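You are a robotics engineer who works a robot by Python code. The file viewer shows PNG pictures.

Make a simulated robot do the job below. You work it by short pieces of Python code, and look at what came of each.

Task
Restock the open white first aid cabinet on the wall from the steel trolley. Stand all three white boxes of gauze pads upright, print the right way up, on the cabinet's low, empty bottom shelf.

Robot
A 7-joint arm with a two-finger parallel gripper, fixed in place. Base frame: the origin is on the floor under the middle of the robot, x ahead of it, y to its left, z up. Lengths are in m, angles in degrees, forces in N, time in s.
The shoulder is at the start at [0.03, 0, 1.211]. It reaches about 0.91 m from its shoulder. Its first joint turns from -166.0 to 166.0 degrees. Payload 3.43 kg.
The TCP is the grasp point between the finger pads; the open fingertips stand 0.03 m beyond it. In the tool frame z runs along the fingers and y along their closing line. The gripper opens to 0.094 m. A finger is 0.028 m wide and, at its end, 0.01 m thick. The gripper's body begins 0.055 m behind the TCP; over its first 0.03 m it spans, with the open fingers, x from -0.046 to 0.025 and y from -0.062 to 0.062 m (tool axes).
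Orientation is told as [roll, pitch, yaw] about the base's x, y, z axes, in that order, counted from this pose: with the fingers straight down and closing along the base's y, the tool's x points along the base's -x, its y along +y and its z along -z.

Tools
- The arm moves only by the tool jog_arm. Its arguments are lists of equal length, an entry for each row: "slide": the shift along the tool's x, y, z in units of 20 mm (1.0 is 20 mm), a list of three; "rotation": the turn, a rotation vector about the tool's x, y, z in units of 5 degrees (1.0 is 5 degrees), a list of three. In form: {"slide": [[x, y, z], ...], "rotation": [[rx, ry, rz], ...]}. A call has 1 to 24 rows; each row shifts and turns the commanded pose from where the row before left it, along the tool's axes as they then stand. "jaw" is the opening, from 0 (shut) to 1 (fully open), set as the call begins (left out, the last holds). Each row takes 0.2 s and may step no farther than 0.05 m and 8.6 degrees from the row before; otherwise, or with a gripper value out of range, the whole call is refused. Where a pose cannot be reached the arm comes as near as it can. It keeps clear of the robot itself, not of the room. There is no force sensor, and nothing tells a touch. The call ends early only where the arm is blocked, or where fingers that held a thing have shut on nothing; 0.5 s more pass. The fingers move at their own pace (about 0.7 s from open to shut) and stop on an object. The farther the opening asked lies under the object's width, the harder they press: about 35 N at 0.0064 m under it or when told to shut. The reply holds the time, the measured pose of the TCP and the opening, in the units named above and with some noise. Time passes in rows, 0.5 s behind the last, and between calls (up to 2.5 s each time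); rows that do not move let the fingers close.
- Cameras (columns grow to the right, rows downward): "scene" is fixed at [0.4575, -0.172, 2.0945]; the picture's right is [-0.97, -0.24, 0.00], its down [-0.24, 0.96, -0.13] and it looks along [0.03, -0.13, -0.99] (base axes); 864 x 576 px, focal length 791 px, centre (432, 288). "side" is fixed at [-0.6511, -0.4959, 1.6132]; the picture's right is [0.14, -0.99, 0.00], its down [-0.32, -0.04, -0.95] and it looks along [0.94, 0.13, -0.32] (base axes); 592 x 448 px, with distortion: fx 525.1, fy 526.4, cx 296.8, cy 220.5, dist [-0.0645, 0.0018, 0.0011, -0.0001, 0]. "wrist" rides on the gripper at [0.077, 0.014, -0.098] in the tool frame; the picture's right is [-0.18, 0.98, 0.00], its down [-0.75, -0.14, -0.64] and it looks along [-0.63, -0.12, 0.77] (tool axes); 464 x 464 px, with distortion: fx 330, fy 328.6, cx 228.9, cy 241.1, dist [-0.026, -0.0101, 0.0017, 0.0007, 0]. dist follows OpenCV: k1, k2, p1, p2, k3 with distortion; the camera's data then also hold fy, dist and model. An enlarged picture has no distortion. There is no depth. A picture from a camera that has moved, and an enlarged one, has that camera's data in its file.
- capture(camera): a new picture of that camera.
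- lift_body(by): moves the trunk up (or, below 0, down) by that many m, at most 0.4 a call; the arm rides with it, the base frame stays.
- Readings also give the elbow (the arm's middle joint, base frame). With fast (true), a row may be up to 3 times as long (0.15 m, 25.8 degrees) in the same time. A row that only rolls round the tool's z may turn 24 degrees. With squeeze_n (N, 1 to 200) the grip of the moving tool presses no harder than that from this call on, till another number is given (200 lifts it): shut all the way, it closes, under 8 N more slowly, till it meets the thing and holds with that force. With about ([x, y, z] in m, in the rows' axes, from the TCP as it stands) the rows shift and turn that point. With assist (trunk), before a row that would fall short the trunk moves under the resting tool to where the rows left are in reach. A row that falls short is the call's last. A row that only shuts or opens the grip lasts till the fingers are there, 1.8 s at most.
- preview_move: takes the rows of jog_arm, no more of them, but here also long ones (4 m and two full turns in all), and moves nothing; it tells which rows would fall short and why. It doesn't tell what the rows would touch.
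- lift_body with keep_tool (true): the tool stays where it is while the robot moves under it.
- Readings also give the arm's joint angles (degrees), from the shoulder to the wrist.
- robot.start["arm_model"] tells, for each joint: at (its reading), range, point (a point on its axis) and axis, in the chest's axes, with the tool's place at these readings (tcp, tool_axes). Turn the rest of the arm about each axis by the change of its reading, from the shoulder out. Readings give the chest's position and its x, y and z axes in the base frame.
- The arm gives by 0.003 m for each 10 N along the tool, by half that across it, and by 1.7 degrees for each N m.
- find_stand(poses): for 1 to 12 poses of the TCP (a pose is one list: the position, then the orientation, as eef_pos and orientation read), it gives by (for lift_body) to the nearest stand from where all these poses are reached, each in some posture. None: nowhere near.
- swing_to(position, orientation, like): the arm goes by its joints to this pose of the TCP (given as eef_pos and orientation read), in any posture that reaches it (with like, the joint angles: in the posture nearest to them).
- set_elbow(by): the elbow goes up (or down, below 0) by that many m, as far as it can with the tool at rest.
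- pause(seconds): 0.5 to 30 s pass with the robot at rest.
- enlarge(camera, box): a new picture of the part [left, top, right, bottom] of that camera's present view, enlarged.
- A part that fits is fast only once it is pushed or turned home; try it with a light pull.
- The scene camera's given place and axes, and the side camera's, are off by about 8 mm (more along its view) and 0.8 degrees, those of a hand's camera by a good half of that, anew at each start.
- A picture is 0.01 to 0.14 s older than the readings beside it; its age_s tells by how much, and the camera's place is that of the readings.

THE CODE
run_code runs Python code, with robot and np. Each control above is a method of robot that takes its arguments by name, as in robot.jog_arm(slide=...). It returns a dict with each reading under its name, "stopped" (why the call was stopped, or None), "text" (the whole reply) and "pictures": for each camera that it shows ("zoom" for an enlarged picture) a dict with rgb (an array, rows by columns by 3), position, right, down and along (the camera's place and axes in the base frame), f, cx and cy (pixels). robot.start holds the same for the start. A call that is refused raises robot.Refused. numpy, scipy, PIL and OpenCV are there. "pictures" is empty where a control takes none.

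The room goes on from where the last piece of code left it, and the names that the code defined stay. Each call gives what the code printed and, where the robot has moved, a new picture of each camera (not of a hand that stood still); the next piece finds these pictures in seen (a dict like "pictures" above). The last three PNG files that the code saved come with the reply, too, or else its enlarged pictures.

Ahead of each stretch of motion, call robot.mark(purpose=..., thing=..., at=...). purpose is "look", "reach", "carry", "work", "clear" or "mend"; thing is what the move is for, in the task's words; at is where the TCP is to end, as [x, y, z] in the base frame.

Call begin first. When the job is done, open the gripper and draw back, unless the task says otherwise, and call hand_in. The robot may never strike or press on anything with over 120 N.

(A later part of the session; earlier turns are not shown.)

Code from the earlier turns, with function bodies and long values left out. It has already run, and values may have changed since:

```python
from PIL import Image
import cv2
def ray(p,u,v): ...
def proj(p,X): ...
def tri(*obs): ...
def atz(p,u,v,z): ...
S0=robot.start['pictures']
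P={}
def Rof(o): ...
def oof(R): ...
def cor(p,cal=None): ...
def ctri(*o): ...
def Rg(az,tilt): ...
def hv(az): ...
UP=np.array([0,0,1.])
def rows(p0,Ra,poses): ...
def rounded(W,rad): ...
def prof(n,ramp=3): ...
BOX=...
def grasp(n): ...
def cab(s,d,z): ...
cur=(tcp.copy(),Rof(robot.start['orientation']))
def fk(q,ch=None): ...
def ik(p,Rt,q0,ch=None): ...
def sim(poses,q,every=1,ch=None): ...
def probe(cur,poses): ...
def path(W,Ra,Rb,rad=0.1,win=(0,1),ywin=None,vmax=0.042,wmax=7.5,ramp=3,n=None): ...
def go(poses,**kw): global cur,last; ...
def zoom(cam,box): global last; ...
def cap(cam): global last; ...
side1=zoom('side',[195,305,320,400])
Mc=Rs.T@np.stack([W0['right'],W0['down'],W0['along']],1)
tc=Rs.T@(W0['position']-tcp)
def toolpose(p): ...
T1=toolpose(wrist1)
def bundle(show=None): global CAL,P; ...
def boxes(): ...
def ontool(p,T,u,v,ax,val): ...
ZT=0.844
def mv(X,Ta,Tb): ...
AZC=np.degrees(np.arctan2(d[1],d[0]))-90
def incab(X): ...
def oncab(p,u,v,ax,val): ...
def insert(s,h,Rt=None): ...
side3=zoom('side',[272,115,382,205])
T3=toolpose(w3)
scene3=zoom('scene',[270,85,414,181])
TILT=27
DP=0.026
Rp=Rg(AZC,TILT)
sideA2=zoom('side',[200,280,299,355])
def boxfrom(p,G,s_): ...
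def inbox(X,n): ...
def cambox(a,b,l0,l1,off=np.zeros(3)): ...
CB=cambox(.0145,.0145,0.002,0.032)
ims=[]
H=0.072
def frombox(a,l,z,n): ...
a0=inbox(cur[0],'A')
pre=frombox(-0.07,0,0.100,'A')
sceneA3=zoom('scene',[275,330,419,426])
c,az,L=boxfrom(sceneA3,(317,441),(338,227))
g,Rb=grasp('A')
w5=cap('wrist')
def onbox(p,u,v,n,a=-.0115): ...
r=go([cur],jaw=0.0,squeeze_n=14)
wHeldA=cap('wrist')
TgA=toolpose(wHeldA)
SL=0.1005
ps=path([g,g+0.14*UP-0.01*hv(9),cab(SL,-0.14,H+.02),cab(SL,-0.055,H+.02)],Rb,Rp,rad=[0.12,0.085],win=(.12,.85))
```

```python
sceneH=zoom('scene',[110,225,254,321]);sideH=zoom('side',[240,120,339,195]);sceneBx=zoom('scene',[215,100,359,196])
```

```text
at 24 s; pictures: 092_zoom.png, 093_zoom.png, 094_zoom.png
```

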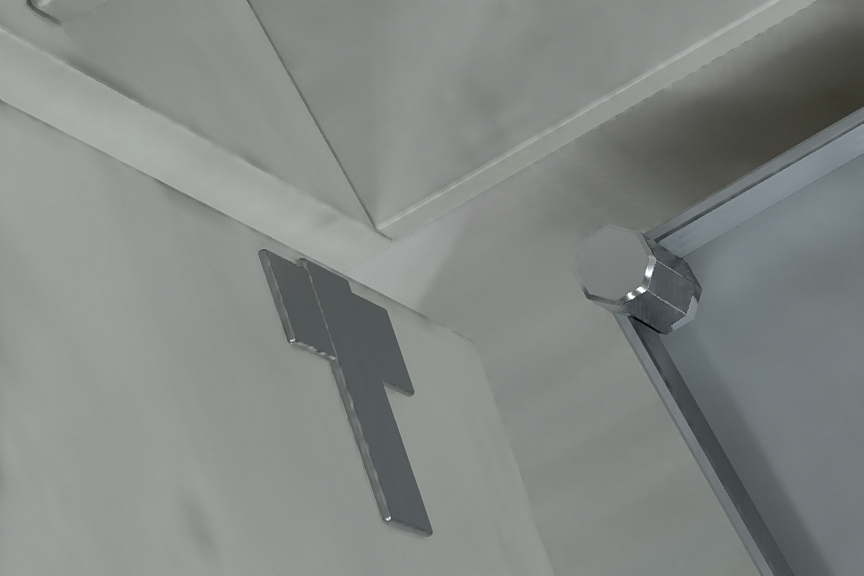

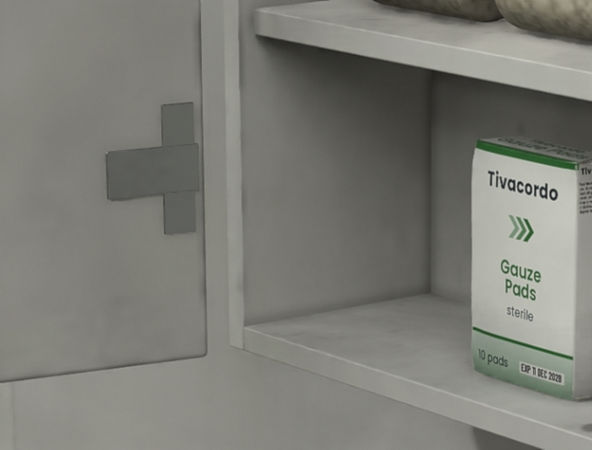

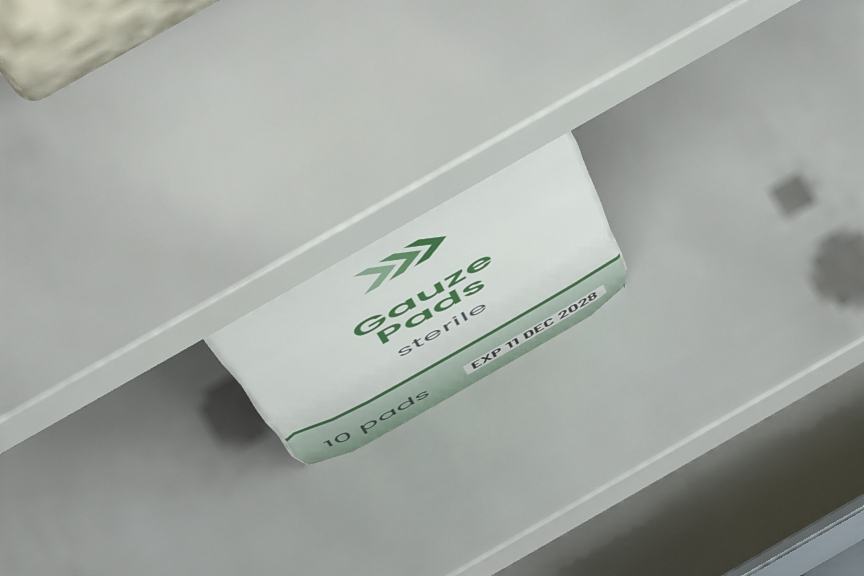

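```python
for a,b in(((305,262),(198,145)),((388,520),(107,152)),((474,343),(206,354)),((377,228),(244,327))):
    X,e=ctri((sceneH,*a),(sideH,*b));print(incab(X),e)
for a,b in(((287,440),(473,328)),((620,256),(573,358))):
    X,e=ctri((sceneBx,*a),(sideH,*b));print('box',incab(X),e)
print(oncab(sceneBx,204,339,1,.034),oncab(sceneBx,572,131,1,.034))
print(TgA[0],oof(TgA[1]))
```

```text
[ 0.1628 -0.0279  0.0907] [0.0005, 0.0005]
[ 0.1711 -0.0721  0.0915] [0.0004, 0.0004]
[ 0.164  -0.0248 -0.0086] [0.0004, 0.0004]
[ 0.1676  0.     -0.0001] [0.0001, 0.0001]
box [0.0339 0.0301 0.0206] [0.0003, 0.0003]
box [-0.0345  0.0292  0.0207] [0.0003, 0.0003]
[0.0358 0.034  0.0711] [-0.0358  0.034   0.0708]
[ 0.5988 -0.1622  0.916 ] [  0.3409 -62.9005   8.8606]
at 24 s; pictures: none, as the robot has not moved
```

```python
YA=3.0;RpA=Rg(AZC+YA,TILT);hA=0.0742
plA=cab(0.100,0.0405,hA)-0.013*hv(AZC+YA)
def back(pl,yaw,d,dz): return pl-d*hv(AZC+yaw)+dz*UP
ps=path([g,g+0.14*UP-0.012*hv(AZC+90),back(plA,YA,0.17,0.018)-0.006*hv(AZC+90),back(plA,YA,0.085,0.018)],Rb,RpA,rad=[0.12,0.08],win=(.12,.82))
t=robot.preview_move(**rows(*cur,ps+[(plA,RpA)]))['text'];print(len(ps),t);assert t.startswith('every')
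robot.mark(purpose='carry',thing='second box of gauze pads',at=plA.tolist())
r=go(ps)
scene6=zoom('scene',[130,130,346,310]);side6=zoom('side',[245,105,365,205])
```

```text
15 every row is in reach
time_s: 27.2
eef_pos: [0.6789, -0.2625, 1.3534]
orientation: [0.0, -62.9, -42.0]
grip_width: 0.0746
joint angles: [43.2, 33.1, 43.3, 80.9, 91.1, -42.0, -97.6]
elbow: [0.2067, -0.1315, 1.4997]
joints allow a turn about the tool's z of: [270.0, -70.0]
trunk travel left (down, up): [-0.22, 0.37]
chest position: [0.0013, -0.0004, 1.211]
chest axes: [[1.0, 0.0, -0.0003], [0.0, 1.0, 0.0001], [0.0003, -0.0001, 1.0]]
err [ 0.0009 -0.0007  0.0007] [0.03 0.1  0.02] stopped None
at 27 s; pictures: scene, wrist, side, 097_zoom.png, 098_zoom.png
```

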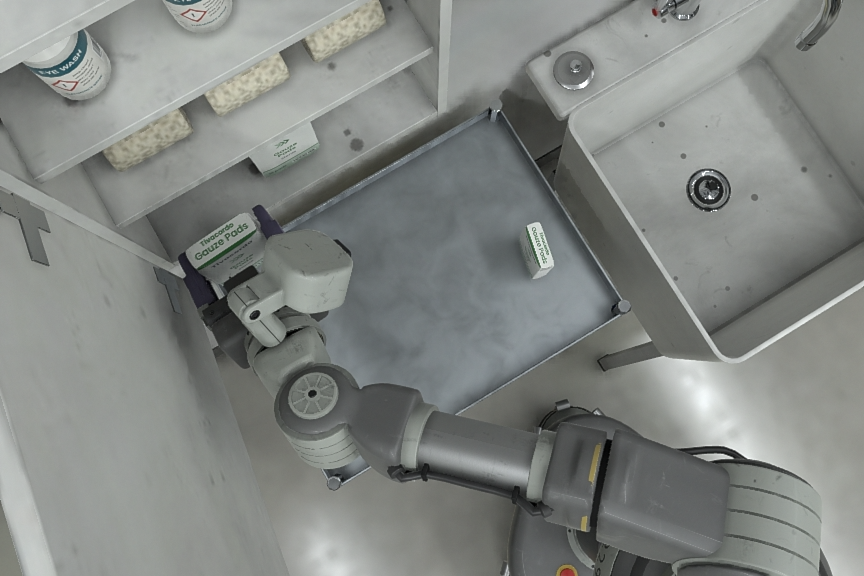

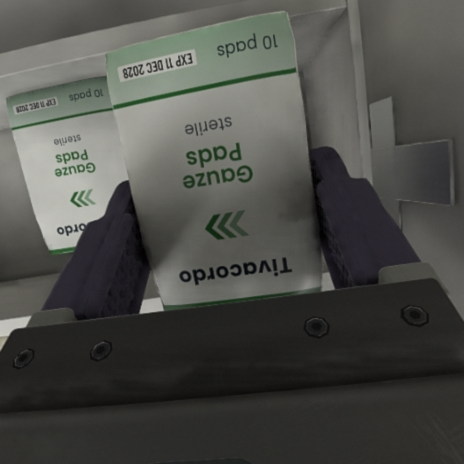

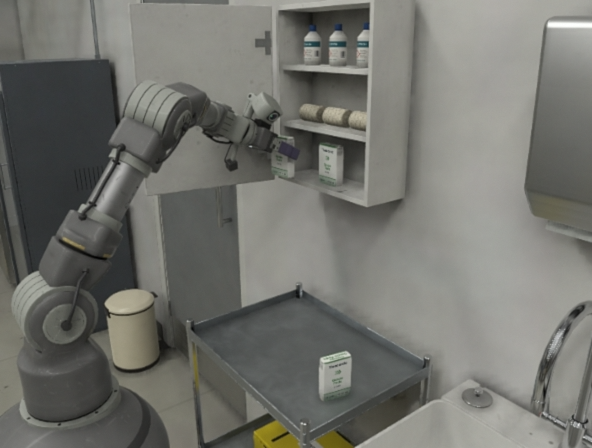

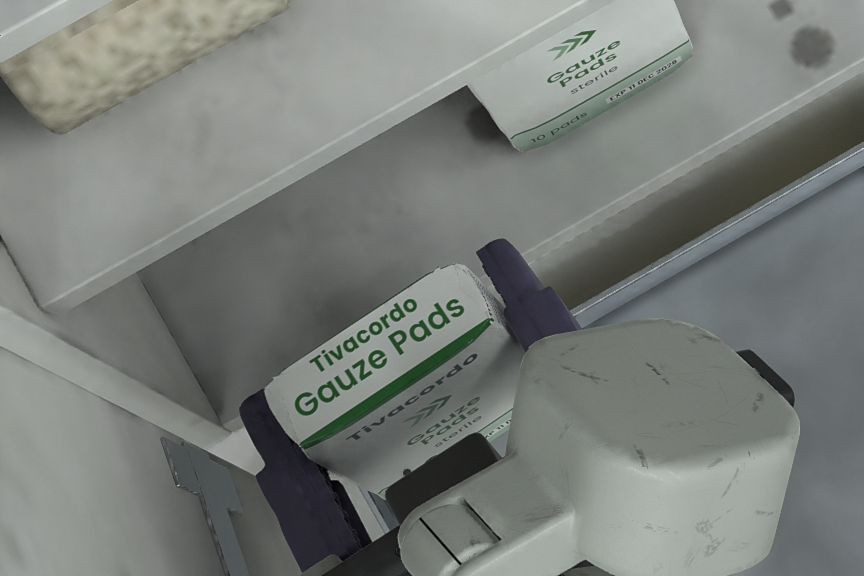

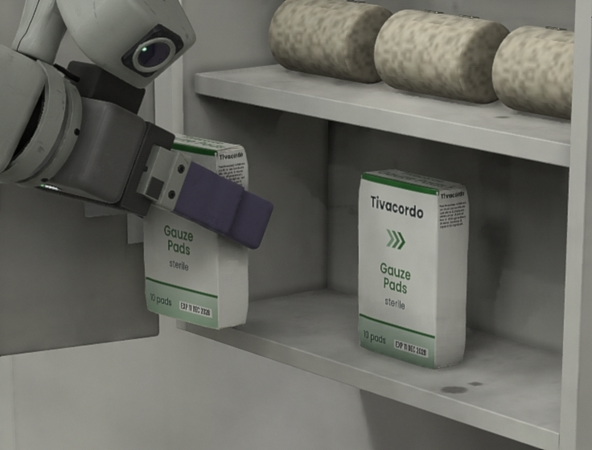

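```python
w6=cap('wrist');T6=toolpose(w6);print('tcp',incab(T6[0]),incab(cur[0]))
X,e=ctri((scene6,492,320),(side6,217,153));print('stripe R',incab(X),e)
X2,e=ctri((w6,113,107),(side6,218,297));print('line R',incab(X2),e,'(standing box: 0.0207)')
print('finger R tip',oncab(scene6,490,245,2,.091),'L',oncab(scene6,250,398,2,.091))
print('edge',oncab(w6,3,76,1,0),oncab(w6,345,7,1,0))
gap=incab(X2)[2]-0.0207;print(gap);assert abs(gap-0.0175)<0.0025
def insert2(pl,yaw,Rt,d0=0.085):
    return [(back(pl,yaw,d0*(1-f_),z),Rt) for f_,z in[(.10,.0177),(.32,.017),(.58,.016),(.80,.0135),(.94,.0095),(1,.005),(1,.0018),(1,0)]]
robot.mark(purpose='carry',thing='second box of gauze pads',at=plA.tolist())
r=go(insert2(plA,YA,RpA))
scene7=zoom('scene',[110,110,326,290]);side7=zoom('side',[255,105,375,205])
```

```text
tcp [ 0.0957 -0.0562  0.0916] [ 0.0949 -0.0574  0.0922]
stripe R [ 0.0623 -0.0518  0.1213] [0.0002, 0.0002]
line R [ 0.0613 -0.0527  0.0384] [0.0002, 0.0002] (standing box: 0.0207)
finger R tip [ 0.0538 -0.0219  0.091 ] L [ 0.1394 -0.0261  0.091 ]
edge [-0.011   0.      0.0001] [0.1675 0.     0.0003]
0.017695002075717555
time_s: 29.4
eef_pos: [0.7418, -0.3182, 1.3352]
orientation: [0.0, -63.0, -42.0]
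grip_width: 0.0746
joint angles: [38.7, 47.4, 42.4, 59.0, 93.4, -42.1, -111.5]
elbow: [0.2662, -0.1596, 1.4351]
joints allow a turn about the tool's z of: [280.0, -60.0]
trunk travel left (down, up): [-0.22, 0.37]
chest position: [0.0013, -0.0004, 1.211]
chest axes: [[1.0, 0.0, -0.0003], [0.0, 1.0, 0.0001], [0.0003, -0.0001, 1.0]]
err [0.0006 0.0004 0.0005] [0.03 0.   0.02] stopped None
at 29 s; pictures: scene, wrist, side, 102_zoom.png, 103_zoom.png
```

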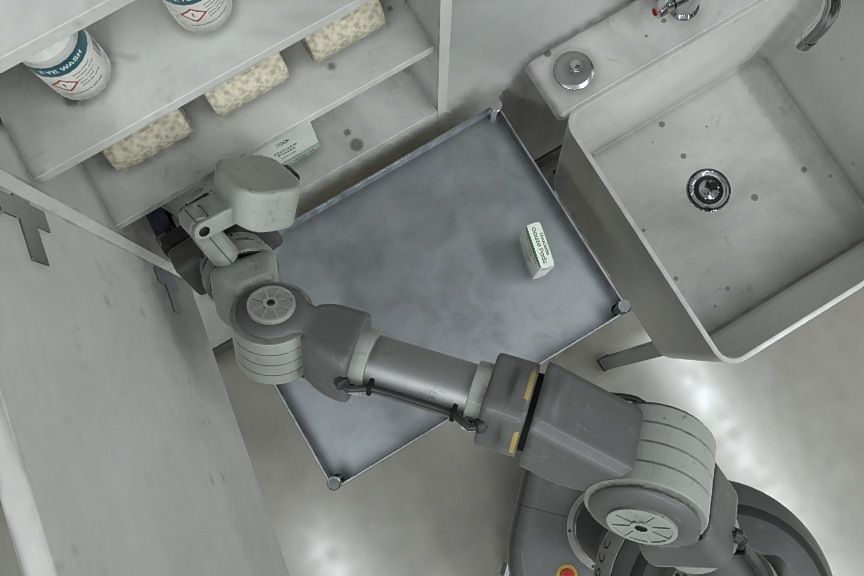

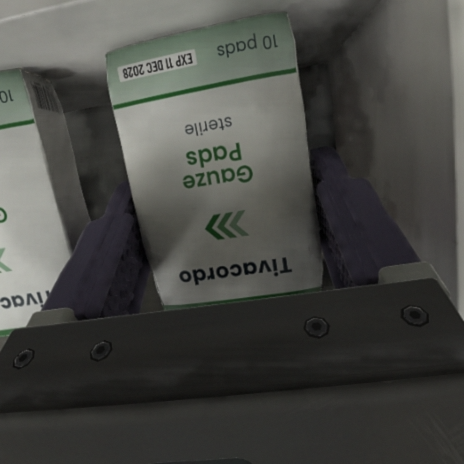

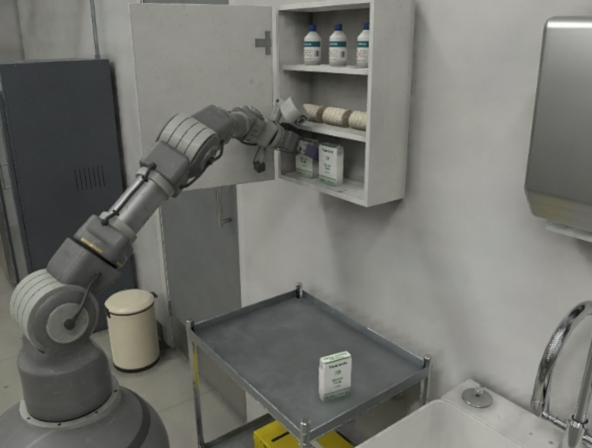

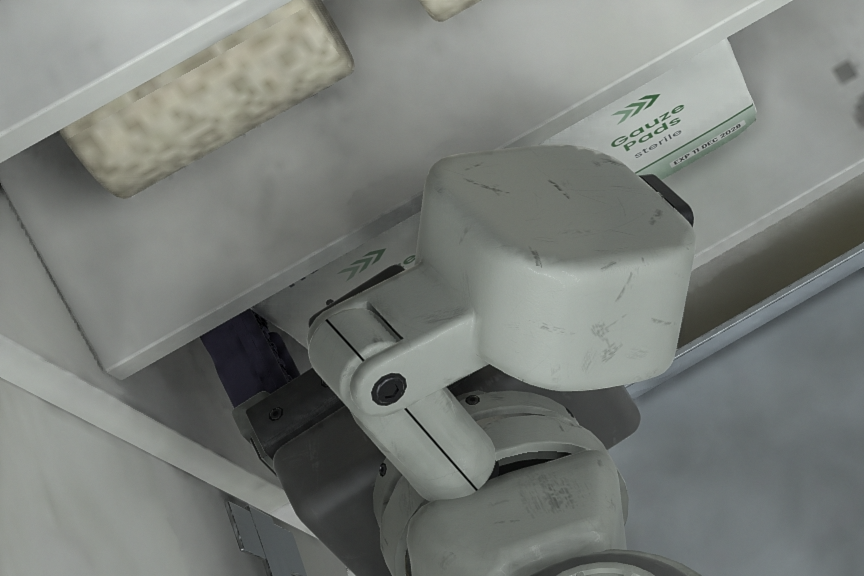

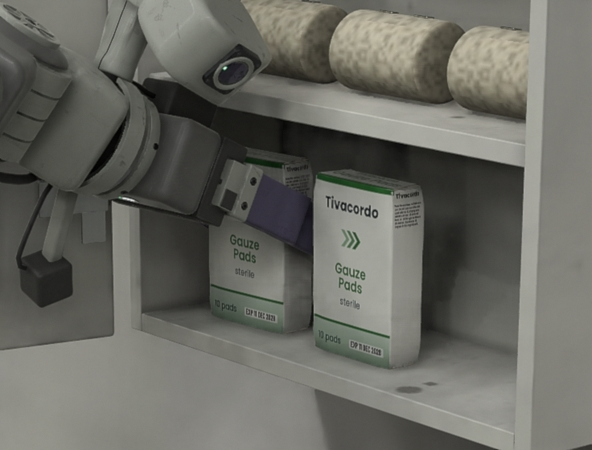

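```python
w7=cap('wrist');X2,e=ctri((w7,113,107),(side7,283,306));print('line R',incab(X2),e);assert incab(X2)[2]<0.0222
robot.mark(purpose='clear',thing='second box of gauze pads',at=back(plA,YA,0.085,0.01).tolist())
r=go([cur],jaw=0.90)
side8=zoom('side',[255,105,375,205])
```

```text
line R [0.0653 0.0321 0.0202] [0.0009, 0.0009]
time_s: 30.3
eef_pos: [0.7414, -0.3178, 1.3353]
orientation: [0.0, -63.0, -42.0]
grip_width: 0.0844
joint angles: [38.7, 47.3, 42.4, 59.2, 93.4, -42.1, -111.5]
elbow: [0.2703, -0.1577, 1.4376]
joints allow a turn about the tool's z of: [280.0, -60.0]
trunk travel left (down, up): [-0.22, 0.37]
chest position: [0.0013, -0.0004, 1.211]
chest axes: [[1.0, 0.0, -0.0003], [0.0, 1.0, 0.0001], [0.0003, -0.0001, 1.0]]
err [0.0002 0.0008 0.0006] [0.03 0.   0.02] stopped None
at 30 s; pictures: scene, wrist, side, 107_zoom.png
```

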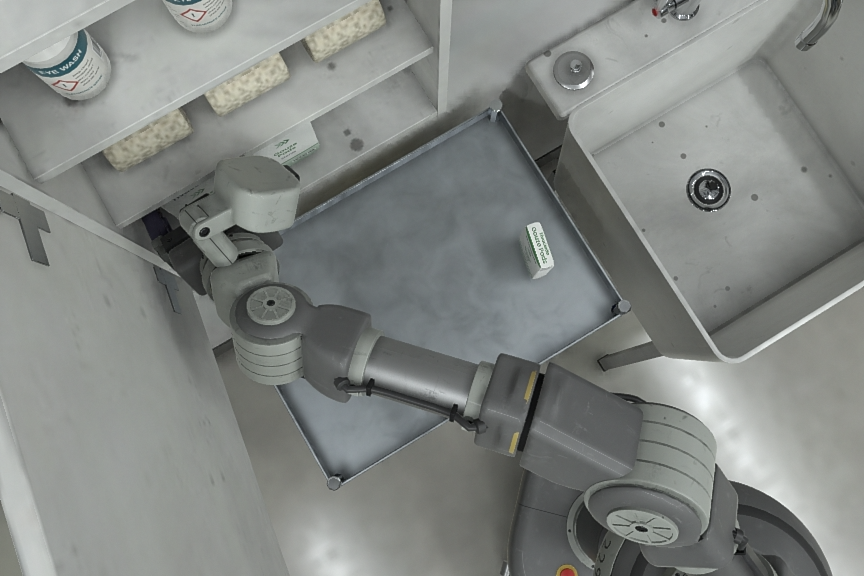

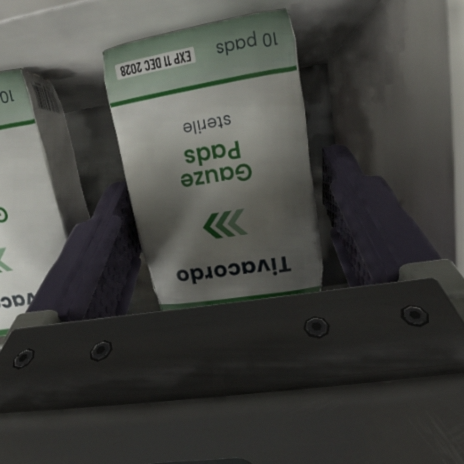

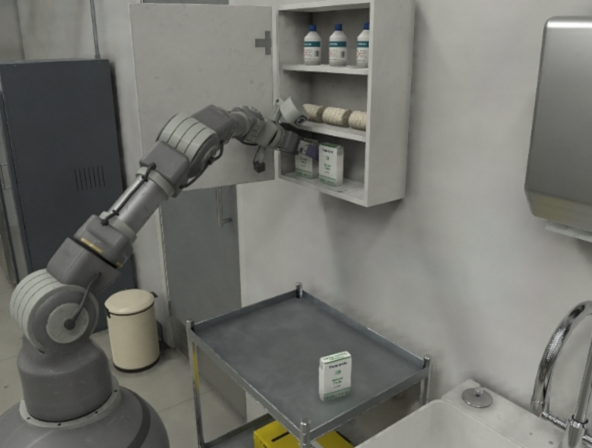

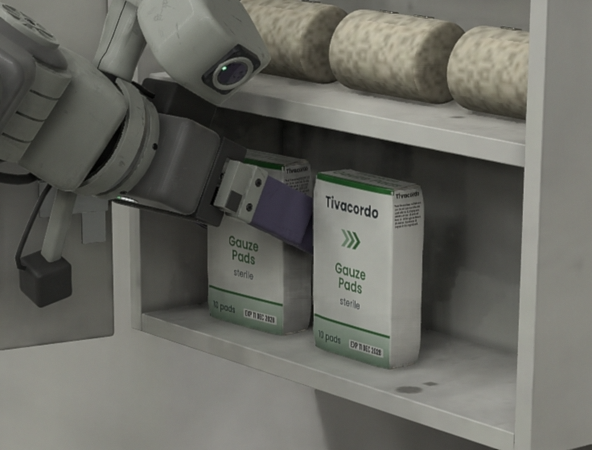

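```python
out=back(plA,YA,0.10,0.008)
robot.mark(purpose='clear',thing='second box of gauze pads',at=out.tolist())
r=go([(back(plA,YA,0.10*f_,0.008*f_),RpA) for f_ in(.08,.25,.52,.82,1)])
D0=np.array([.163,-.025]);D1=np.array([.245,-.37])
def clear(X,rad):
    a=incab(X);u=np.clip((a[:2]-D0)@(D1-D0)/((D1-D0)@(D1-D0)),0,1);dz=max(0,-.012-a[2])
    dd=np.hypot(np.linalg.norm(a[:2]-D0-u*(D1-D0)),dz)
    dc=np.linalg.norm([max(0,abs(a[0])-.18),max(0,-a[1]),dz])
    return dd-rad,dc-rad
SPH=[([0,.05,.018],.02),([0,-.05,.018],.02),([0,.04,-.06],.03),([0,-.04,-.06],.03),([0,0,-.205],.07),([-.075,-.05,-.125],.05),([.088,.016,-.11],.022)]
def check(ps,q):
    for i,(p_,R_) in enumerate(ps):
        q,e=ik(p_,R_,q);pp=fk(q)[2]
        c=np.array([clear(p_+R_@x,rr) for x,rr in SPH]+[clear(pp[3],.09),clear((pp[3]+pp[5])/2,.06)]).min(0)
        print(i+1,incab(p_).round(3),oof(R_)[2].round(0),q.round(0),'door,cab',c.round(3))
g,Rb=grasp('C');pre=frombox(-0.078,0,0.108,'C')
ps=path([cur[0],cab(0.0,-0.15,0.02),pre+0.07*UP+0.015*hv(AZC+90),pre],cur[1],Rb,rad=[0.12,0.07],win=(.04,.97),wmax=8.3)
print(len(ps),robot.preview_move(**rows(*cur,ps[:23]+[(g,Rb)]))['text'])
check(ps,np.array(r['joint angles']))
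```

```text
time_s: 31.9
eef_pos: [0.6668, -0.2515, 1.3433]
orientation: [0.0, -63.0, -41.9]
grip_width: 0.0844
joint angles: [43.8, 31.1, 43.4, 86.0, 88.3, -41.7, -92.4]
elbow: [0.1975, -0.1299, 1.507]
joints allow a turn about the tool's z of: [260.0, -80.0]
trunk travel left (down, up): [-0.22, 0.37]
chest position: [0.0012, -0.0003, 1.2112]
chest axes: [[1.0, 0.0, -0.0002], [0.0, 1.0, 0.0], [0.0002, 0.0, 1.0]]
err [-0.      0.0003  0.0006] [-0.06 -0.   -0.03] stopped None
21 every row is in reach
1 [ 0.09  -0.075  0.08 ] -42.0 [ 44.  31.  43.  87.  88. -41. -92.] door,cab [0.01  0.037]
2 [ 0.08  -0.084  0.073] -42.0 [ 46.  29.  43.  91.  86. -40. -89.] door,cab [0.022 0.045]
3 [ 0.064 -0.097  0.061] -45.0 [ 46.  27.  42.  95.  84. -42. -83.] door,cab [0.041 0.06 ]
4 [ 0.045 -0.11   0.046] -50.0 [ 46.  26.  41. 100.  82. -45. -76.] door,cab [0.063 0.07 ]
5 [ 0.026 -0.121  0.03 ] -55.0 [ 45.  25.  40. 103.  82. -49. -71.] door,cab [0.085 0.077]
6 [ 0.007 -0.131  0.011] -61.0 [ 44.  26.  39. 105.  82. -55. -66.] door,cab [0.096 0.081]
7 [-0.011 -0.138 -0.008] -68.0 [ 43.  28.  37. 106.  83. -61. -61.] door,cab [0.094 0.083]
8 [-0.028 -0.142 -0.029] -75.0 [ 41.  30.  36. 106.  84. -66. -57.] door,cab [0.089 0.086]
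9 [-0.045 -0.145 -0.051] -83.0 [ 40.  34.  34. 104.  86. -72. -53.] door,cab [0.083 0.092]
10 [-0.06  -0.146 -0.074] -91.0 [ 38.  38.  32. 102.  89. -77. -49.] door,cab [0.077 0.101]
11 [-0.075 -0.145 -0.097] -99.0 [ 37.  42.  30.  98.  92. -82. -46.] door,cab [0.071 0.113]
12 [-0.09  -0.143 -0.121] -107.0 [ 37.  46.  29.  94.  95. -86. -43.] door,cab [0.068 0.126]
13 [-0.105 -0.142 -0.144] -114.0 [ 37.  51.  27.  89.  98. -89. -41.] door,cab [0.072 0.132]
14 [-0.12  -0.141 -0.167] -122.0 [ 37.  55.  26.  84. 101. -92. -39.] door,cab [0.082 0.123]
15 [-0.134 -0.14  -0.191] -129.0 [ 37.  60.  25.  79. 104. -94. -37.] door,cab [0.098 0.112]
16 [-0.148 -0.139 -0.215] -135.0 [ 38.  64.  24.  74. 106. -96. -36.] door,cab [0.117 0.107]
17 [-0.159 -0.139 -0.24 ] -141.0 [ 38.  69.  23.  68. 108. -98. -35.] door,cab [0.138 0.111]
18 [-0.169 -0.138 -0.266] -145.0 [  39.   73.   23.   63.  110. -100.  -34.] door,cab [0.161 0.122]
19 [-0.176 -0.138 -0.289] -149.0 [  39.   77.   22.   58.  111. -101.  -33.] door,cab [0.182 0.137]
20 [-0.179 -0.138 -0.303] -149.0 [  39.   79.   22.   56.  111. -100.  -33.] door,cab [0.195 0.149]
21 [-0.18  -0.138 -0.308] -149.0 [  39.   80.   22.   56.  111. -100.  -33.] door,cab [0.2   0.154]
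at 32 s; pictures: scene, wrist, side
```

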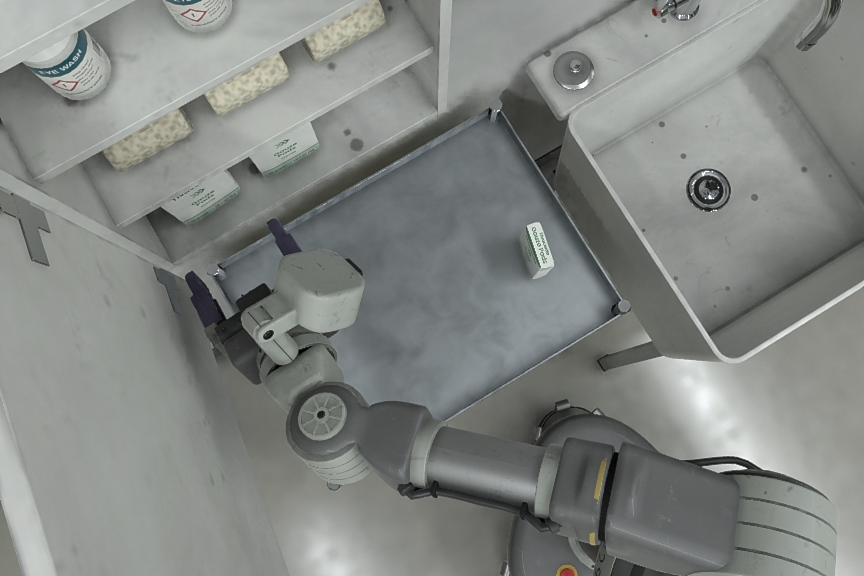

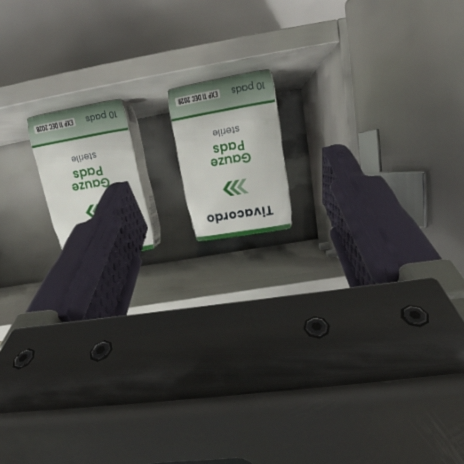

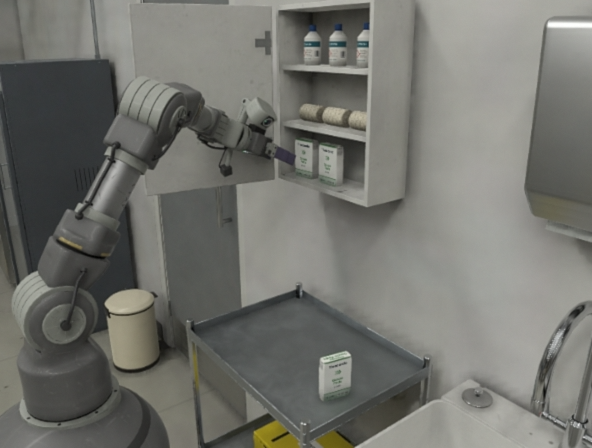

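```python
sceneS=zoom('scene',[480,0,864,390]);sideS=zoom('side',[290,290,592,448])
```

```text
at 32 s; pictures: 112_zoom.png, 113_zoom.png
```

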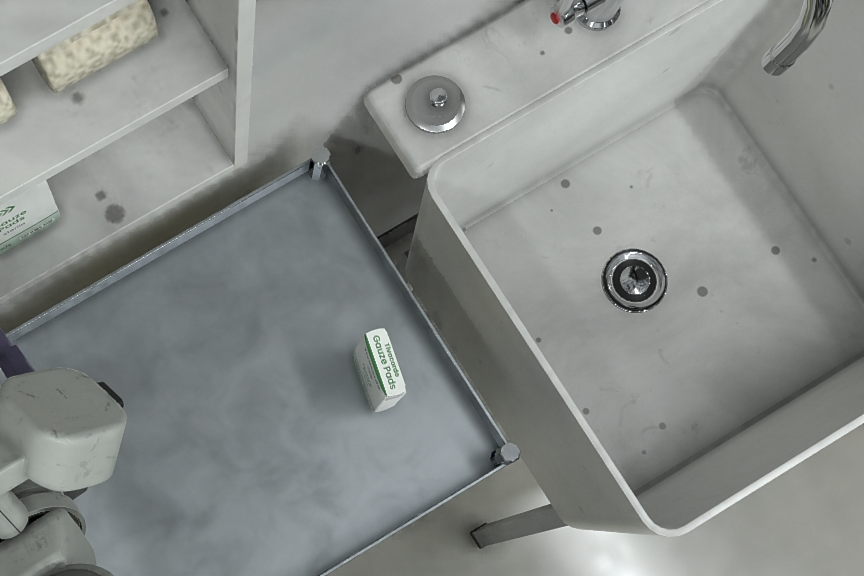

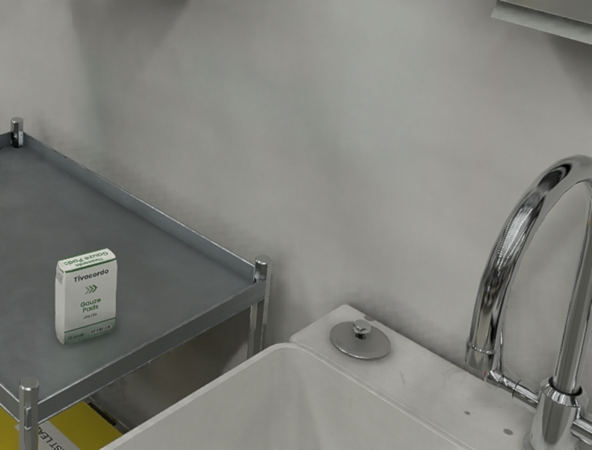

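```python
Xs,e=ctri((sceneS,433,170),(sideS,283,344));print('sink corner',Xs,e)
print('deck corner',ctri((sceneS,366,97),(sideS,346,305)))
Xf,e=ctri((sceneS,772,68),(sideS,479,366));print('spout',Xf,e)
print('sink edge',[atz(cor(sceneS),u,v,Xs[2]) for u,v in[(500,292),(580,415),(660,528)]],atz(cor(sideS),120,440,Xs[2]))
cC=BOX['C'][0].copy();qnow=np.array(r['joint angles'])
def hous(q):
    a,Rm,pp=fk(q);h=a+Rm@[-.072,-.045,-.135];u=pp[4]-pp[5];t=np.clip((h-pp[5])@u/(u@u),0,1);return np.linalg.norm(h-pp[5]-t*u)
print('housing-forearm axis at first grasp',hous(np.array([78.4,62.4,29.4,142.2,-7.4,-73.3,-33.1])),'at -149',hous(np.array([39,80,22,56,111,-100,-33.])))
H=0.074
for az in(30.8,-59.2):
    BOX['C']=(cC,az);g,Rb=grasp('C');pre=frombox(-0.078,0,0.110,'C');print(az,g,pre)
    ps=path([cur[0],cab(0.0,-0.15,0.03),np.array([0.37,-0.45,1.12]),pre+0.06*UP,pre],cur[1],Rb,rad=[0.12,0.15,0.06],win=(.06,.95),wmax=8.3)
    print(len(ps),robot.preview_move(**rows(*cur,ps[:23]+[(g,Rb)]))['text'])
    q=sim(ps,qnow,2);print(hous(q))
```

```text
sink corner [ 0.3488 -0.6773  0.8626] [0.0066, 0.0066]
deck corner (array([ 0.4411, -0.7563,  0.8542]), [0.0025, 0.0025])
spout [ 0.0761 -0.7823  1.0585] [0.0009, 0.0009]
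sink edge [array([ 0.2477, -0.566 ,  0.8626]), array([ 0.1353, -0.4535,  0.8626]), array([ 0.0283, -0.3548,  0.8626])] [ 0.1685 -0.4882  0.8626]
housing-forearm axis at first grasp 0.09144415907405273 at -149 0.054183407383290166
30.8 [ 0.3475 -0.4466  0.918 ] [ 0.2925 -0.4794  0.954 ]
18 every row is in reach
1 [ 0.659 -0.252  1.339] [ 45.  30.  43.  88.  88. -41. -91.] 0.0 elb [ 0.19 -0.13  1.51] wr [ 0.52 -0.13  1.43] 0.557
3 [ 0.608 -0.261  1.316] [ 52.  23.  43. 101.  80. -33. -80.] 0.0 elb [ 0.15 -0.12  1.53] wr [ 0.47 -0.14  1.41] 0.502
5 [ 0.542 -0.286  1.276] [ 74.  21.  55. 116.  49. -22. -58.] 0.0 elb [ 0.1  -0.14  1.54] wr [ 0.39 -0.19  1.37] 0.434
7 [ 0.487 -0.327  1.233] [100.  37.  73. 122.  23. -17. -58.] 0.0 elb [ 0.02 -0.23  1.5 ] wr [ 0.31 -0.27  1.33] 0.406
9 [ 0.44  -0.376  1.188] [111.  54.  75. 117.   9.  -0. -70.] 0.0 elb [-0.04 -0.29  1.42] wr [ 0.26 -0.36  1.28] 0.428
11 [ 0.393 -0.421  1.14 ] [115.  66.  73. 106.   1.  22. -81.] 0.0 elb [-0.08 -0.32  1.35] wr [ 0.21 -0.44  1.23] 0.48
13 [ 0.345 -0.458  1.085] [116.  76.  70.  93.  -4.  43. -92.] 0.0 elb [-0.09 -0.34  1.29] wr [ 0.17 -0.52  1.18] 0.537
15 [ 0.304 -0.475  1.018] [ 114.   84.   66.   81.   -8.   58. -101.] 0.0 elb [-0.09 -0.35  1.23] wr [ 0.14 -0.56  1.11] 0.58
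17 [ 0.293 -0.479  0.962] [ 112.   90.   63.   75.  -11.   62. -106.] 0.0 elb [-0.08 -0.35  1.2 ] wr [ 0.14 -0.57  1.06] 0.602
18 [ 0.293 -0.479  0.954] [ 112.   91.   63.   74.  -11.   62. -107.] 0.0 elb [-0.08 -0.35  1.19] wr [ 0.14 -0.57  1.05] 0.604
0.11009135103541179
-59.2 [ 0.3523 -0.4274  0.918 ] [ 0.3196 -0.3724  0.954 ]
18 every row is in reach
1 [ 0.66  -0.252  1.34 ] [ 45.  30.  43.  88.  88. -41. -91.] 0.0 elb [ 0.19 -0.13  1.51] wr [ 0.52 -0.13  1.43] 0.557
3 [ 0.61  -0.26   1.316] [ 50.  24.  43. 100.  81. -36. -80.] 0.0 elb [ 0.16 -0.12  1.53] wr [ 0.48 -0.14  1.41] 0.507
5 [ 0.545 -0.284  1.278] [ 58.  19.  42. 114.  67. -33. -63.] 0.0 elb [ 0.13 -0.11  1.55] wr [ 0.41 -0.16  1.37] 0.446
7 [ 0.49  -0.323  1.236] [ 66.  20.  43. 122.  51. -34. -48.] 0.0 elb [ 0.11 -0.13  1.54] wr [ 0.37 -0.19  1.33] 0.404
9 [ 0.444 -0.37   1.192] [ 74.  25.  43. 126.  37. -38. -39.] 0.0 elb [ 0.1  -0.17  1.53] wr [ 0.33 -0.23  1.29] 0.384
11 [ 0.398 -0.41   1.143] [ 80.  32.  41. 129.  26. -44. -34.] 0.0 elb [ 0.09 -0.21  1.5 ] wr [ 0.29 -0.26  1.24] 0.37
13 [ 0.352 -0.419  1.081] [ 84.  41.  38. 133.  17. -55. -30.] 0.0 elb [ 0.08 -0.26  1.47] wr [ 0.25 -0.27  1.17] 0.348
15 [ 0.326 -0.383  1.016] [ 81.  52.  34. 139.  13. -71. -28.] 0.0 elb [ 0.1  -0.3   1.41] wr [ 0.23 -0.23  1.11] 0.319
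17 [ 0.32  -0.373  0.962] [ 78.  62.  30. 136.   9. -79. -27.] 0.0 elb [ 0.12 -0.33  1.35] wr [ 0.23 -0.22  1.05] 0.33
18 [ 0.32  -0.372  0.954] [ 78.  63.  30. 136.   8. -79. -27.] 0.0 elb [ 0.12 -0.33  1.35] wr [ 0.23 -0.22  1.05] 0.334
0.08476151495659633
at 32 s; pictures: scene, wrist, side
```

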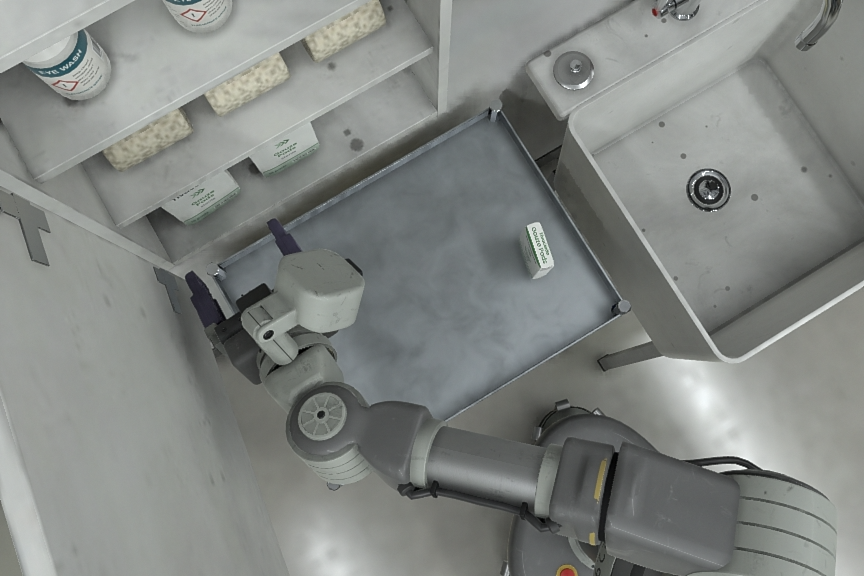

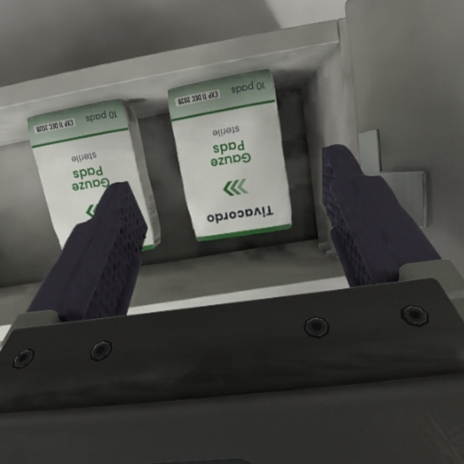

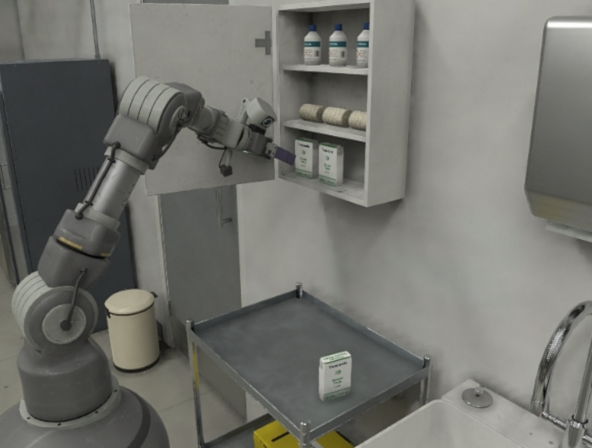

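```python
BOX['C']=(cC,30.8);g,Rb=grasp('C');pre=frombox(-0.080,0,0.112,'C')
ps=path([cur[0],cab(0.0,-0.15,0.025),pre+0.085*UP+np.array([0.01,0.008,0]),pre],cur[1],Rb,rad=[0.12,0.085],win=(.06,.95),vmax=0.04)
t=robot.preview_move(**rows(*cur,ps+[(g,Rb)]))['text'];print(len(ps),t);assert t.startswith('every')
for p_,R_ in ps[-6:]: print(inbox(p_,'C'),inbox(p_+R_@[.014,.05,.03],'C'))
robot.mark(purpose='reach',thing='third box of gauze pads',at=g.tolist())
r=go(ps,jaw=1.0)
sceneC3=zoom('scene',[490,170,682,298]);sideC3=zoom('side',[290,320,440,448])
```

```text
19 every row is in reach
[-0.0209  0.0097  0.2308] [0.0084 0.0551 0.2047]
[-0.0451  0.0056  0.2023] [-0.0195  0.0532  0.1763]
[-0.0636  0.0026  0.1697] [-0.0412  0.0517  0.1436]
[-0.0744  0.0008  0.139 ] [-0.0541  0.0508  0.1129]
[-0.0788  0.0002  0.1194] [-0.0584  0.0502  0.0933]
[-0.08  -0.     0.112] [-0.0596  0.05    0.0859]
time_s: 36.2
eef_pos: [0.2885, -0.4788, 0.9551]
orientation: [-0.3, -63.2, 30.8]
grip_width: 0.0938
joint angles: [115.2, 96.7, 72.4, 74.5, -23.5, 64.1, -99.0]
elbow: [-0.0894, -0.3426, 1.1571]
joints allow a turn about the tool's z of: [320.0, -90.0]
trunk travel left (down, up): [-0.22, 0.37]
chest position: [0.001, -0.0007, 1.2115]
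chest axes: [[1.0, 0.0, 0.0], [0.0, 1.0, 0.0003], [0.0, -0.0003, 1.0]]
err [-0.0023  0.0016 -0.0009] [ 0.3 -0.2  0. ] stopped None
at 36 s; pictures: scene, wrist, side, 119_zoom.png, 120_zoom.png
```

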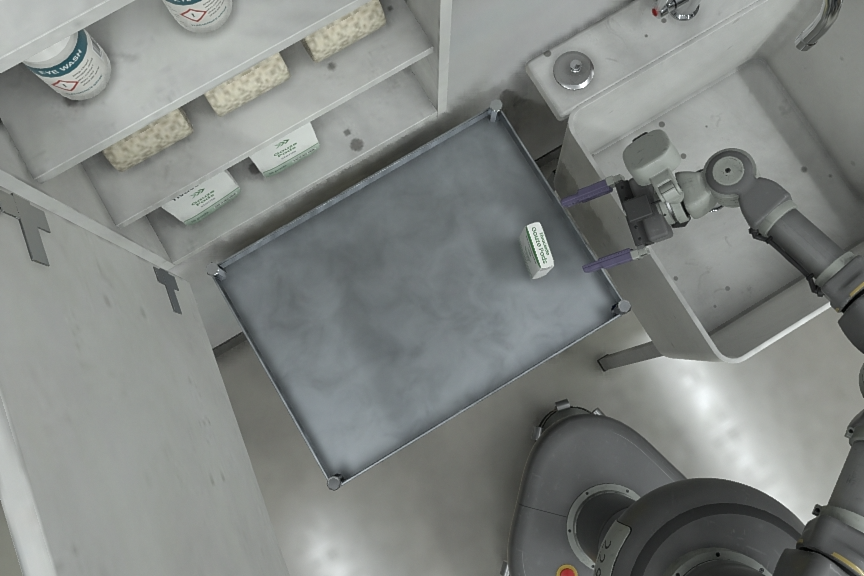

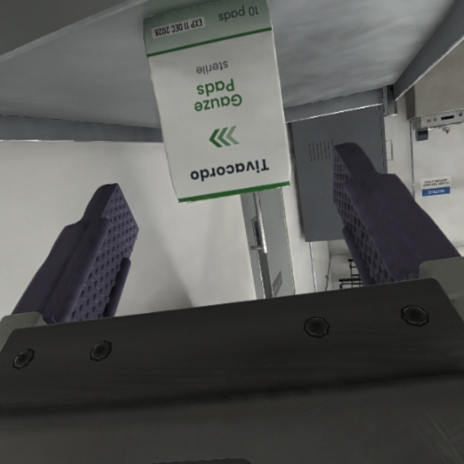

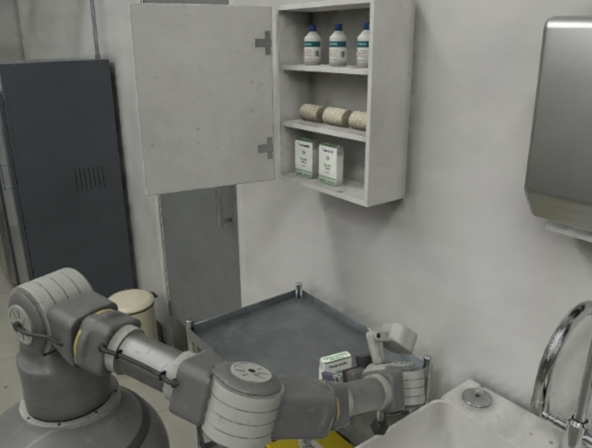

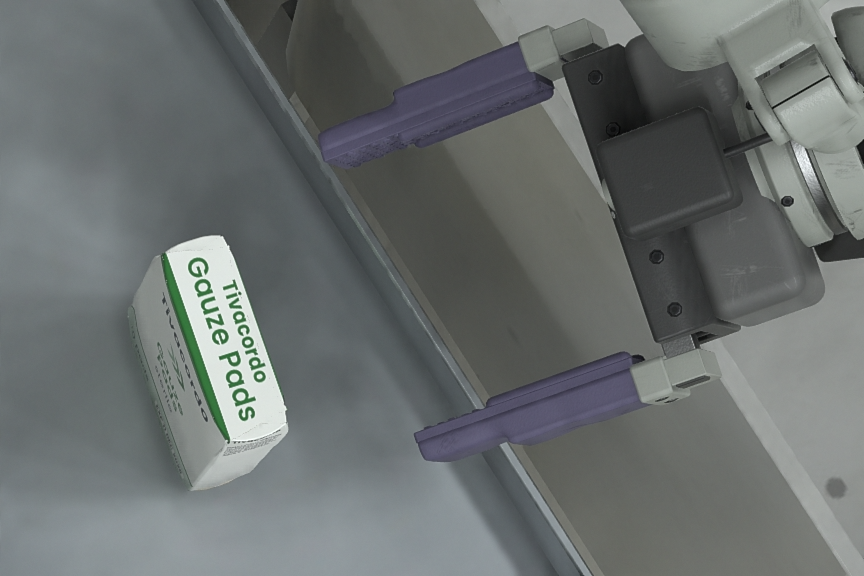

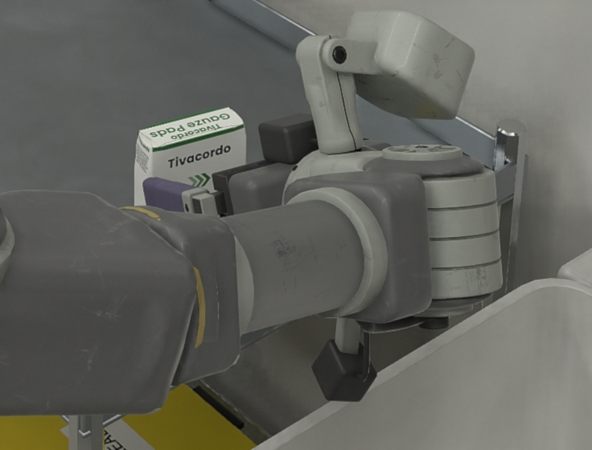

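```python
c,az,L=boxfrom(sceneC3,(198,267),(246,416));print(c,az,L,cC)
w8=cap('wrist');a,b=onbox(w8,289,183,'C'),onbox(w8,179,200,'C');print(a,b,inbox(toolpose(w8)[0],'C'),inbox(cur[0],'C'))
assert np.linalg.norm((c-cC)[:2])<.002 and abs(a[1]+b[1])<.006
robot.mark(purpose='reach',thing='third box of gauze pads',at=g.tolist())
r=go(path([cur[0],g],cur[1],Rb,n=5,ramp=2.5,win=(0,.6)))
r=go([cur],jaw=0.0,squeeze_n=14)
wHeldC=cap('wrist');TgC=toolpose(wHeldC)
sceneG=zoom('scene',[490,170,682,298])
YC=-2.0;RpC=Rg(AZC+YC,TILT);hC=0.0755
plC=cab(-0.1015,0.0395,hC)-0.014*hv(AZC+YC)
ps=path([g,g+0.14*UP,back(plC,YC,0.16,0.018),back(plC,YC,0.085,0.018)],Rb,RpC,rad=[0.11,0.075],win=(.1,.88))
print(len(ps),robot.preview_move(**rows(*cur,ps+[(plC,RpC)]))['text'])
check(ps,np.array(r['joint angles']))
probe(cur,ps)
for uv in[(293,124),(420,116),(520,122),(600,148)]:
    print([incab(mv(cab(*oncab(scene3,*uv,2,z)),T3,(plC,RpC))) for z in(.15,.17)])
```

```text
[ 0.3595 -0.4395  0.9475] -149.4384200472603 0.052566052531707416 [ 0.3595 -0.4394  0.9455]
[-0.0115  0.0336  0.1021] [-0.0115 -0.0314  0.1017] [-0.0803  0.0024  0.1116] [-0.08  -0.     0.112]
time_s: 37.7
eef_pos: [0.3468, -0.448, 0.9181]
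orientation: [-0.1, -63.1, 30.8]
grip_width: 0.0938
joint angles: [110.1, 100.7, 71.5, 75.9, -25.9, 56.6, -97.6]
elbow: [-0.0604, -0.3477, 1.1355]
joints allow a turn about the tool's z of: [320.0, -90.0]
trunk travel left (down, up): [-0.22, 0.37]
chest position: [0.001, -0.0006, 1.2112]
chest axes: [[1.0, 0.0, 0.0], [0.0, 1.0, 0.0003], [0.0, -0.0003, 1.0]]
err [-0.0007 -0.0014  0.0001] [ 0.1 -0.1  0. ] stopped None
time_s: 39.4
eef_pos: [0.3467, -0.448, 0.9178]
orientation: [0.0, -63.1, 30.7]
grip_width: 0.0743
joint angles: [110.1, 100.8, 71.5, 75.8, -25.8, 56.7, -97.7]
elbow: [-0.06, -0.3465, 1.1321]
joints allow a turn about the tool's z of: [320.0, -90.0]
trunk travel left (down, up): [-0.22, 0.37]
chest position: [0.001, -0.0005, 1.2112]
chest axes: [[1.0, 0.0, 0.0], [0.0, 1.0, 0.0002], [0.0, -0.0002, 1.0]]
err [-0.0008 -0.0014 -0.0002] [ 0.09 -0.1   0.05] stopped None
20 every row is in reach
1 [-0.269 -0.161 -0.336] 31.0 [110. 100.  72.  77. -26.  56. -97.] door,cab [0.517 0.248]
2 [-0.269 -0.161 -0.32 ] 31.0 [111.  98.  72.  78. -25.  56. -96.] door,cab [0.512 0.237]
3 [-0.269 -0.161 -0.293] 31.0 [111.  96.  73.  81. -24.  56. -94.] door,cab [0.502 0.22 ]
4 [-0.267 -0.16  -0.263] 28.0 [113.  93.  74.  86. -24.  52. -90.] door,cab [0.482 0.205]
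5 [-0.262 -0.159 -0.233] 23.0 [115.  89.  75.  91. -23.  46. -85.] door,cab [0.459 0.193]
6 [-0.255 -0.158 -0.203] 18.0 [117.  85.  76.  97. -21.  38. -80.] door,cab [0.435 0.183]
7 [-0.245 -0.157 -0.174] 12.0 [118.  80.  76. 103. -20.  29. -74.] door,cab [0.41  0.176]
8 [-0.233 -0.155 -0.145] 5.0 [119.  73.  76. 109. -17.  20. -68.] door,cab [0.384 0.171]
9 [-0.22  -0.153 -0.118] -2.0 [118.  66.  75. 114. -14.  10. -62.] door,cab [0.358 0.15 ]
10 [-0.204 -0.151 -0.092] -9.0 [116.  57.  74. 118.  -8.  -0. -57.] door,cab [0.333 0.13 ]
11 [-0.189 -0.148 -0.065] -17.0 [114.  48.  74. 121.  -1.  -8. -52.] door,cab [0.309 0.114]
12 [-0.173 -0.146 -0.039] -23.0 [110.  38.  72. 122.   7. -13. -47.] door,cab [0.287 0.103]
13 [-0.158 -0.144 -0.012] -30.0 [106.  29.  69. 123.  17. -16. -43.] door,cab [0.268 0.098]
14 [-0.142 -0.141  0.014] -36.0 [ 98.  20.  63. 121.  28. -16. -43.] door,cab [0.252 0.098]
15 [-0.127 -0.138  0.04 ] -41.0 [ 87.  13.  53. 118.  47. -15. -52.] door,cab [0.236 0.099]
16 [-0.112 -0.128  0.065] -45.0 [ 80.  12.  50. 114.  72. -19. -72.] door,cab [0.219 0.092]
17 [-0.102 -0.107  0.084] -47.0 [ 76.  16.  51. 107.  84. -23. -85.] door,cab [0.205 0.069]
18 [-0.098 -0.082  0.092] -47.0 [ 74.  20.  51. 101.  88. -26. -92.] door,cab [0.195 0.044]
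19 [-0.098 -0.066  0.093] -47.0 [ 73.  23.  50.  98.  89. -27. -95.] door,cab [0.193 0.028]
20 [-0.098 -0.059  0.093] -47.0 [ 72.  24.  50.  96.  89. -28. -96.] door,cab [0.192 0.022]
  path: every row is in reach
  roll 1 82.5 would fall short: row 24 (row 24: joint 5, 7 at its end (1 is at the shoulder); short by 0.002 m and 6.0 degrees; another posture of the arm reaches t
  roll -1 82.5 would fall short: row 22, 24 (row 22: joint 7 at its end (1 is at the shoulder); short by 0.002 m and 83.0 degrees; another posture of the arm reaches
[array([-0.1463,  0.0037,  0.1608]), array([-0.1444, -0.0054,  0.1804])]
[array([-0.1634, -0.0057,  0.1604]), array([-0.161 , -0.0145,  0.18  ])]
[array([-0.1758, -0.0149,  0.16  ]), array([-0.1731, -0.0234,  0.1796])]
[array([-0.1839, -0.025 ,  0.1596]), array([-0.1809, -0.0333,  0.1792])]
at 39 s; pictures: scene, wrist, side, 126_zoom.png
```

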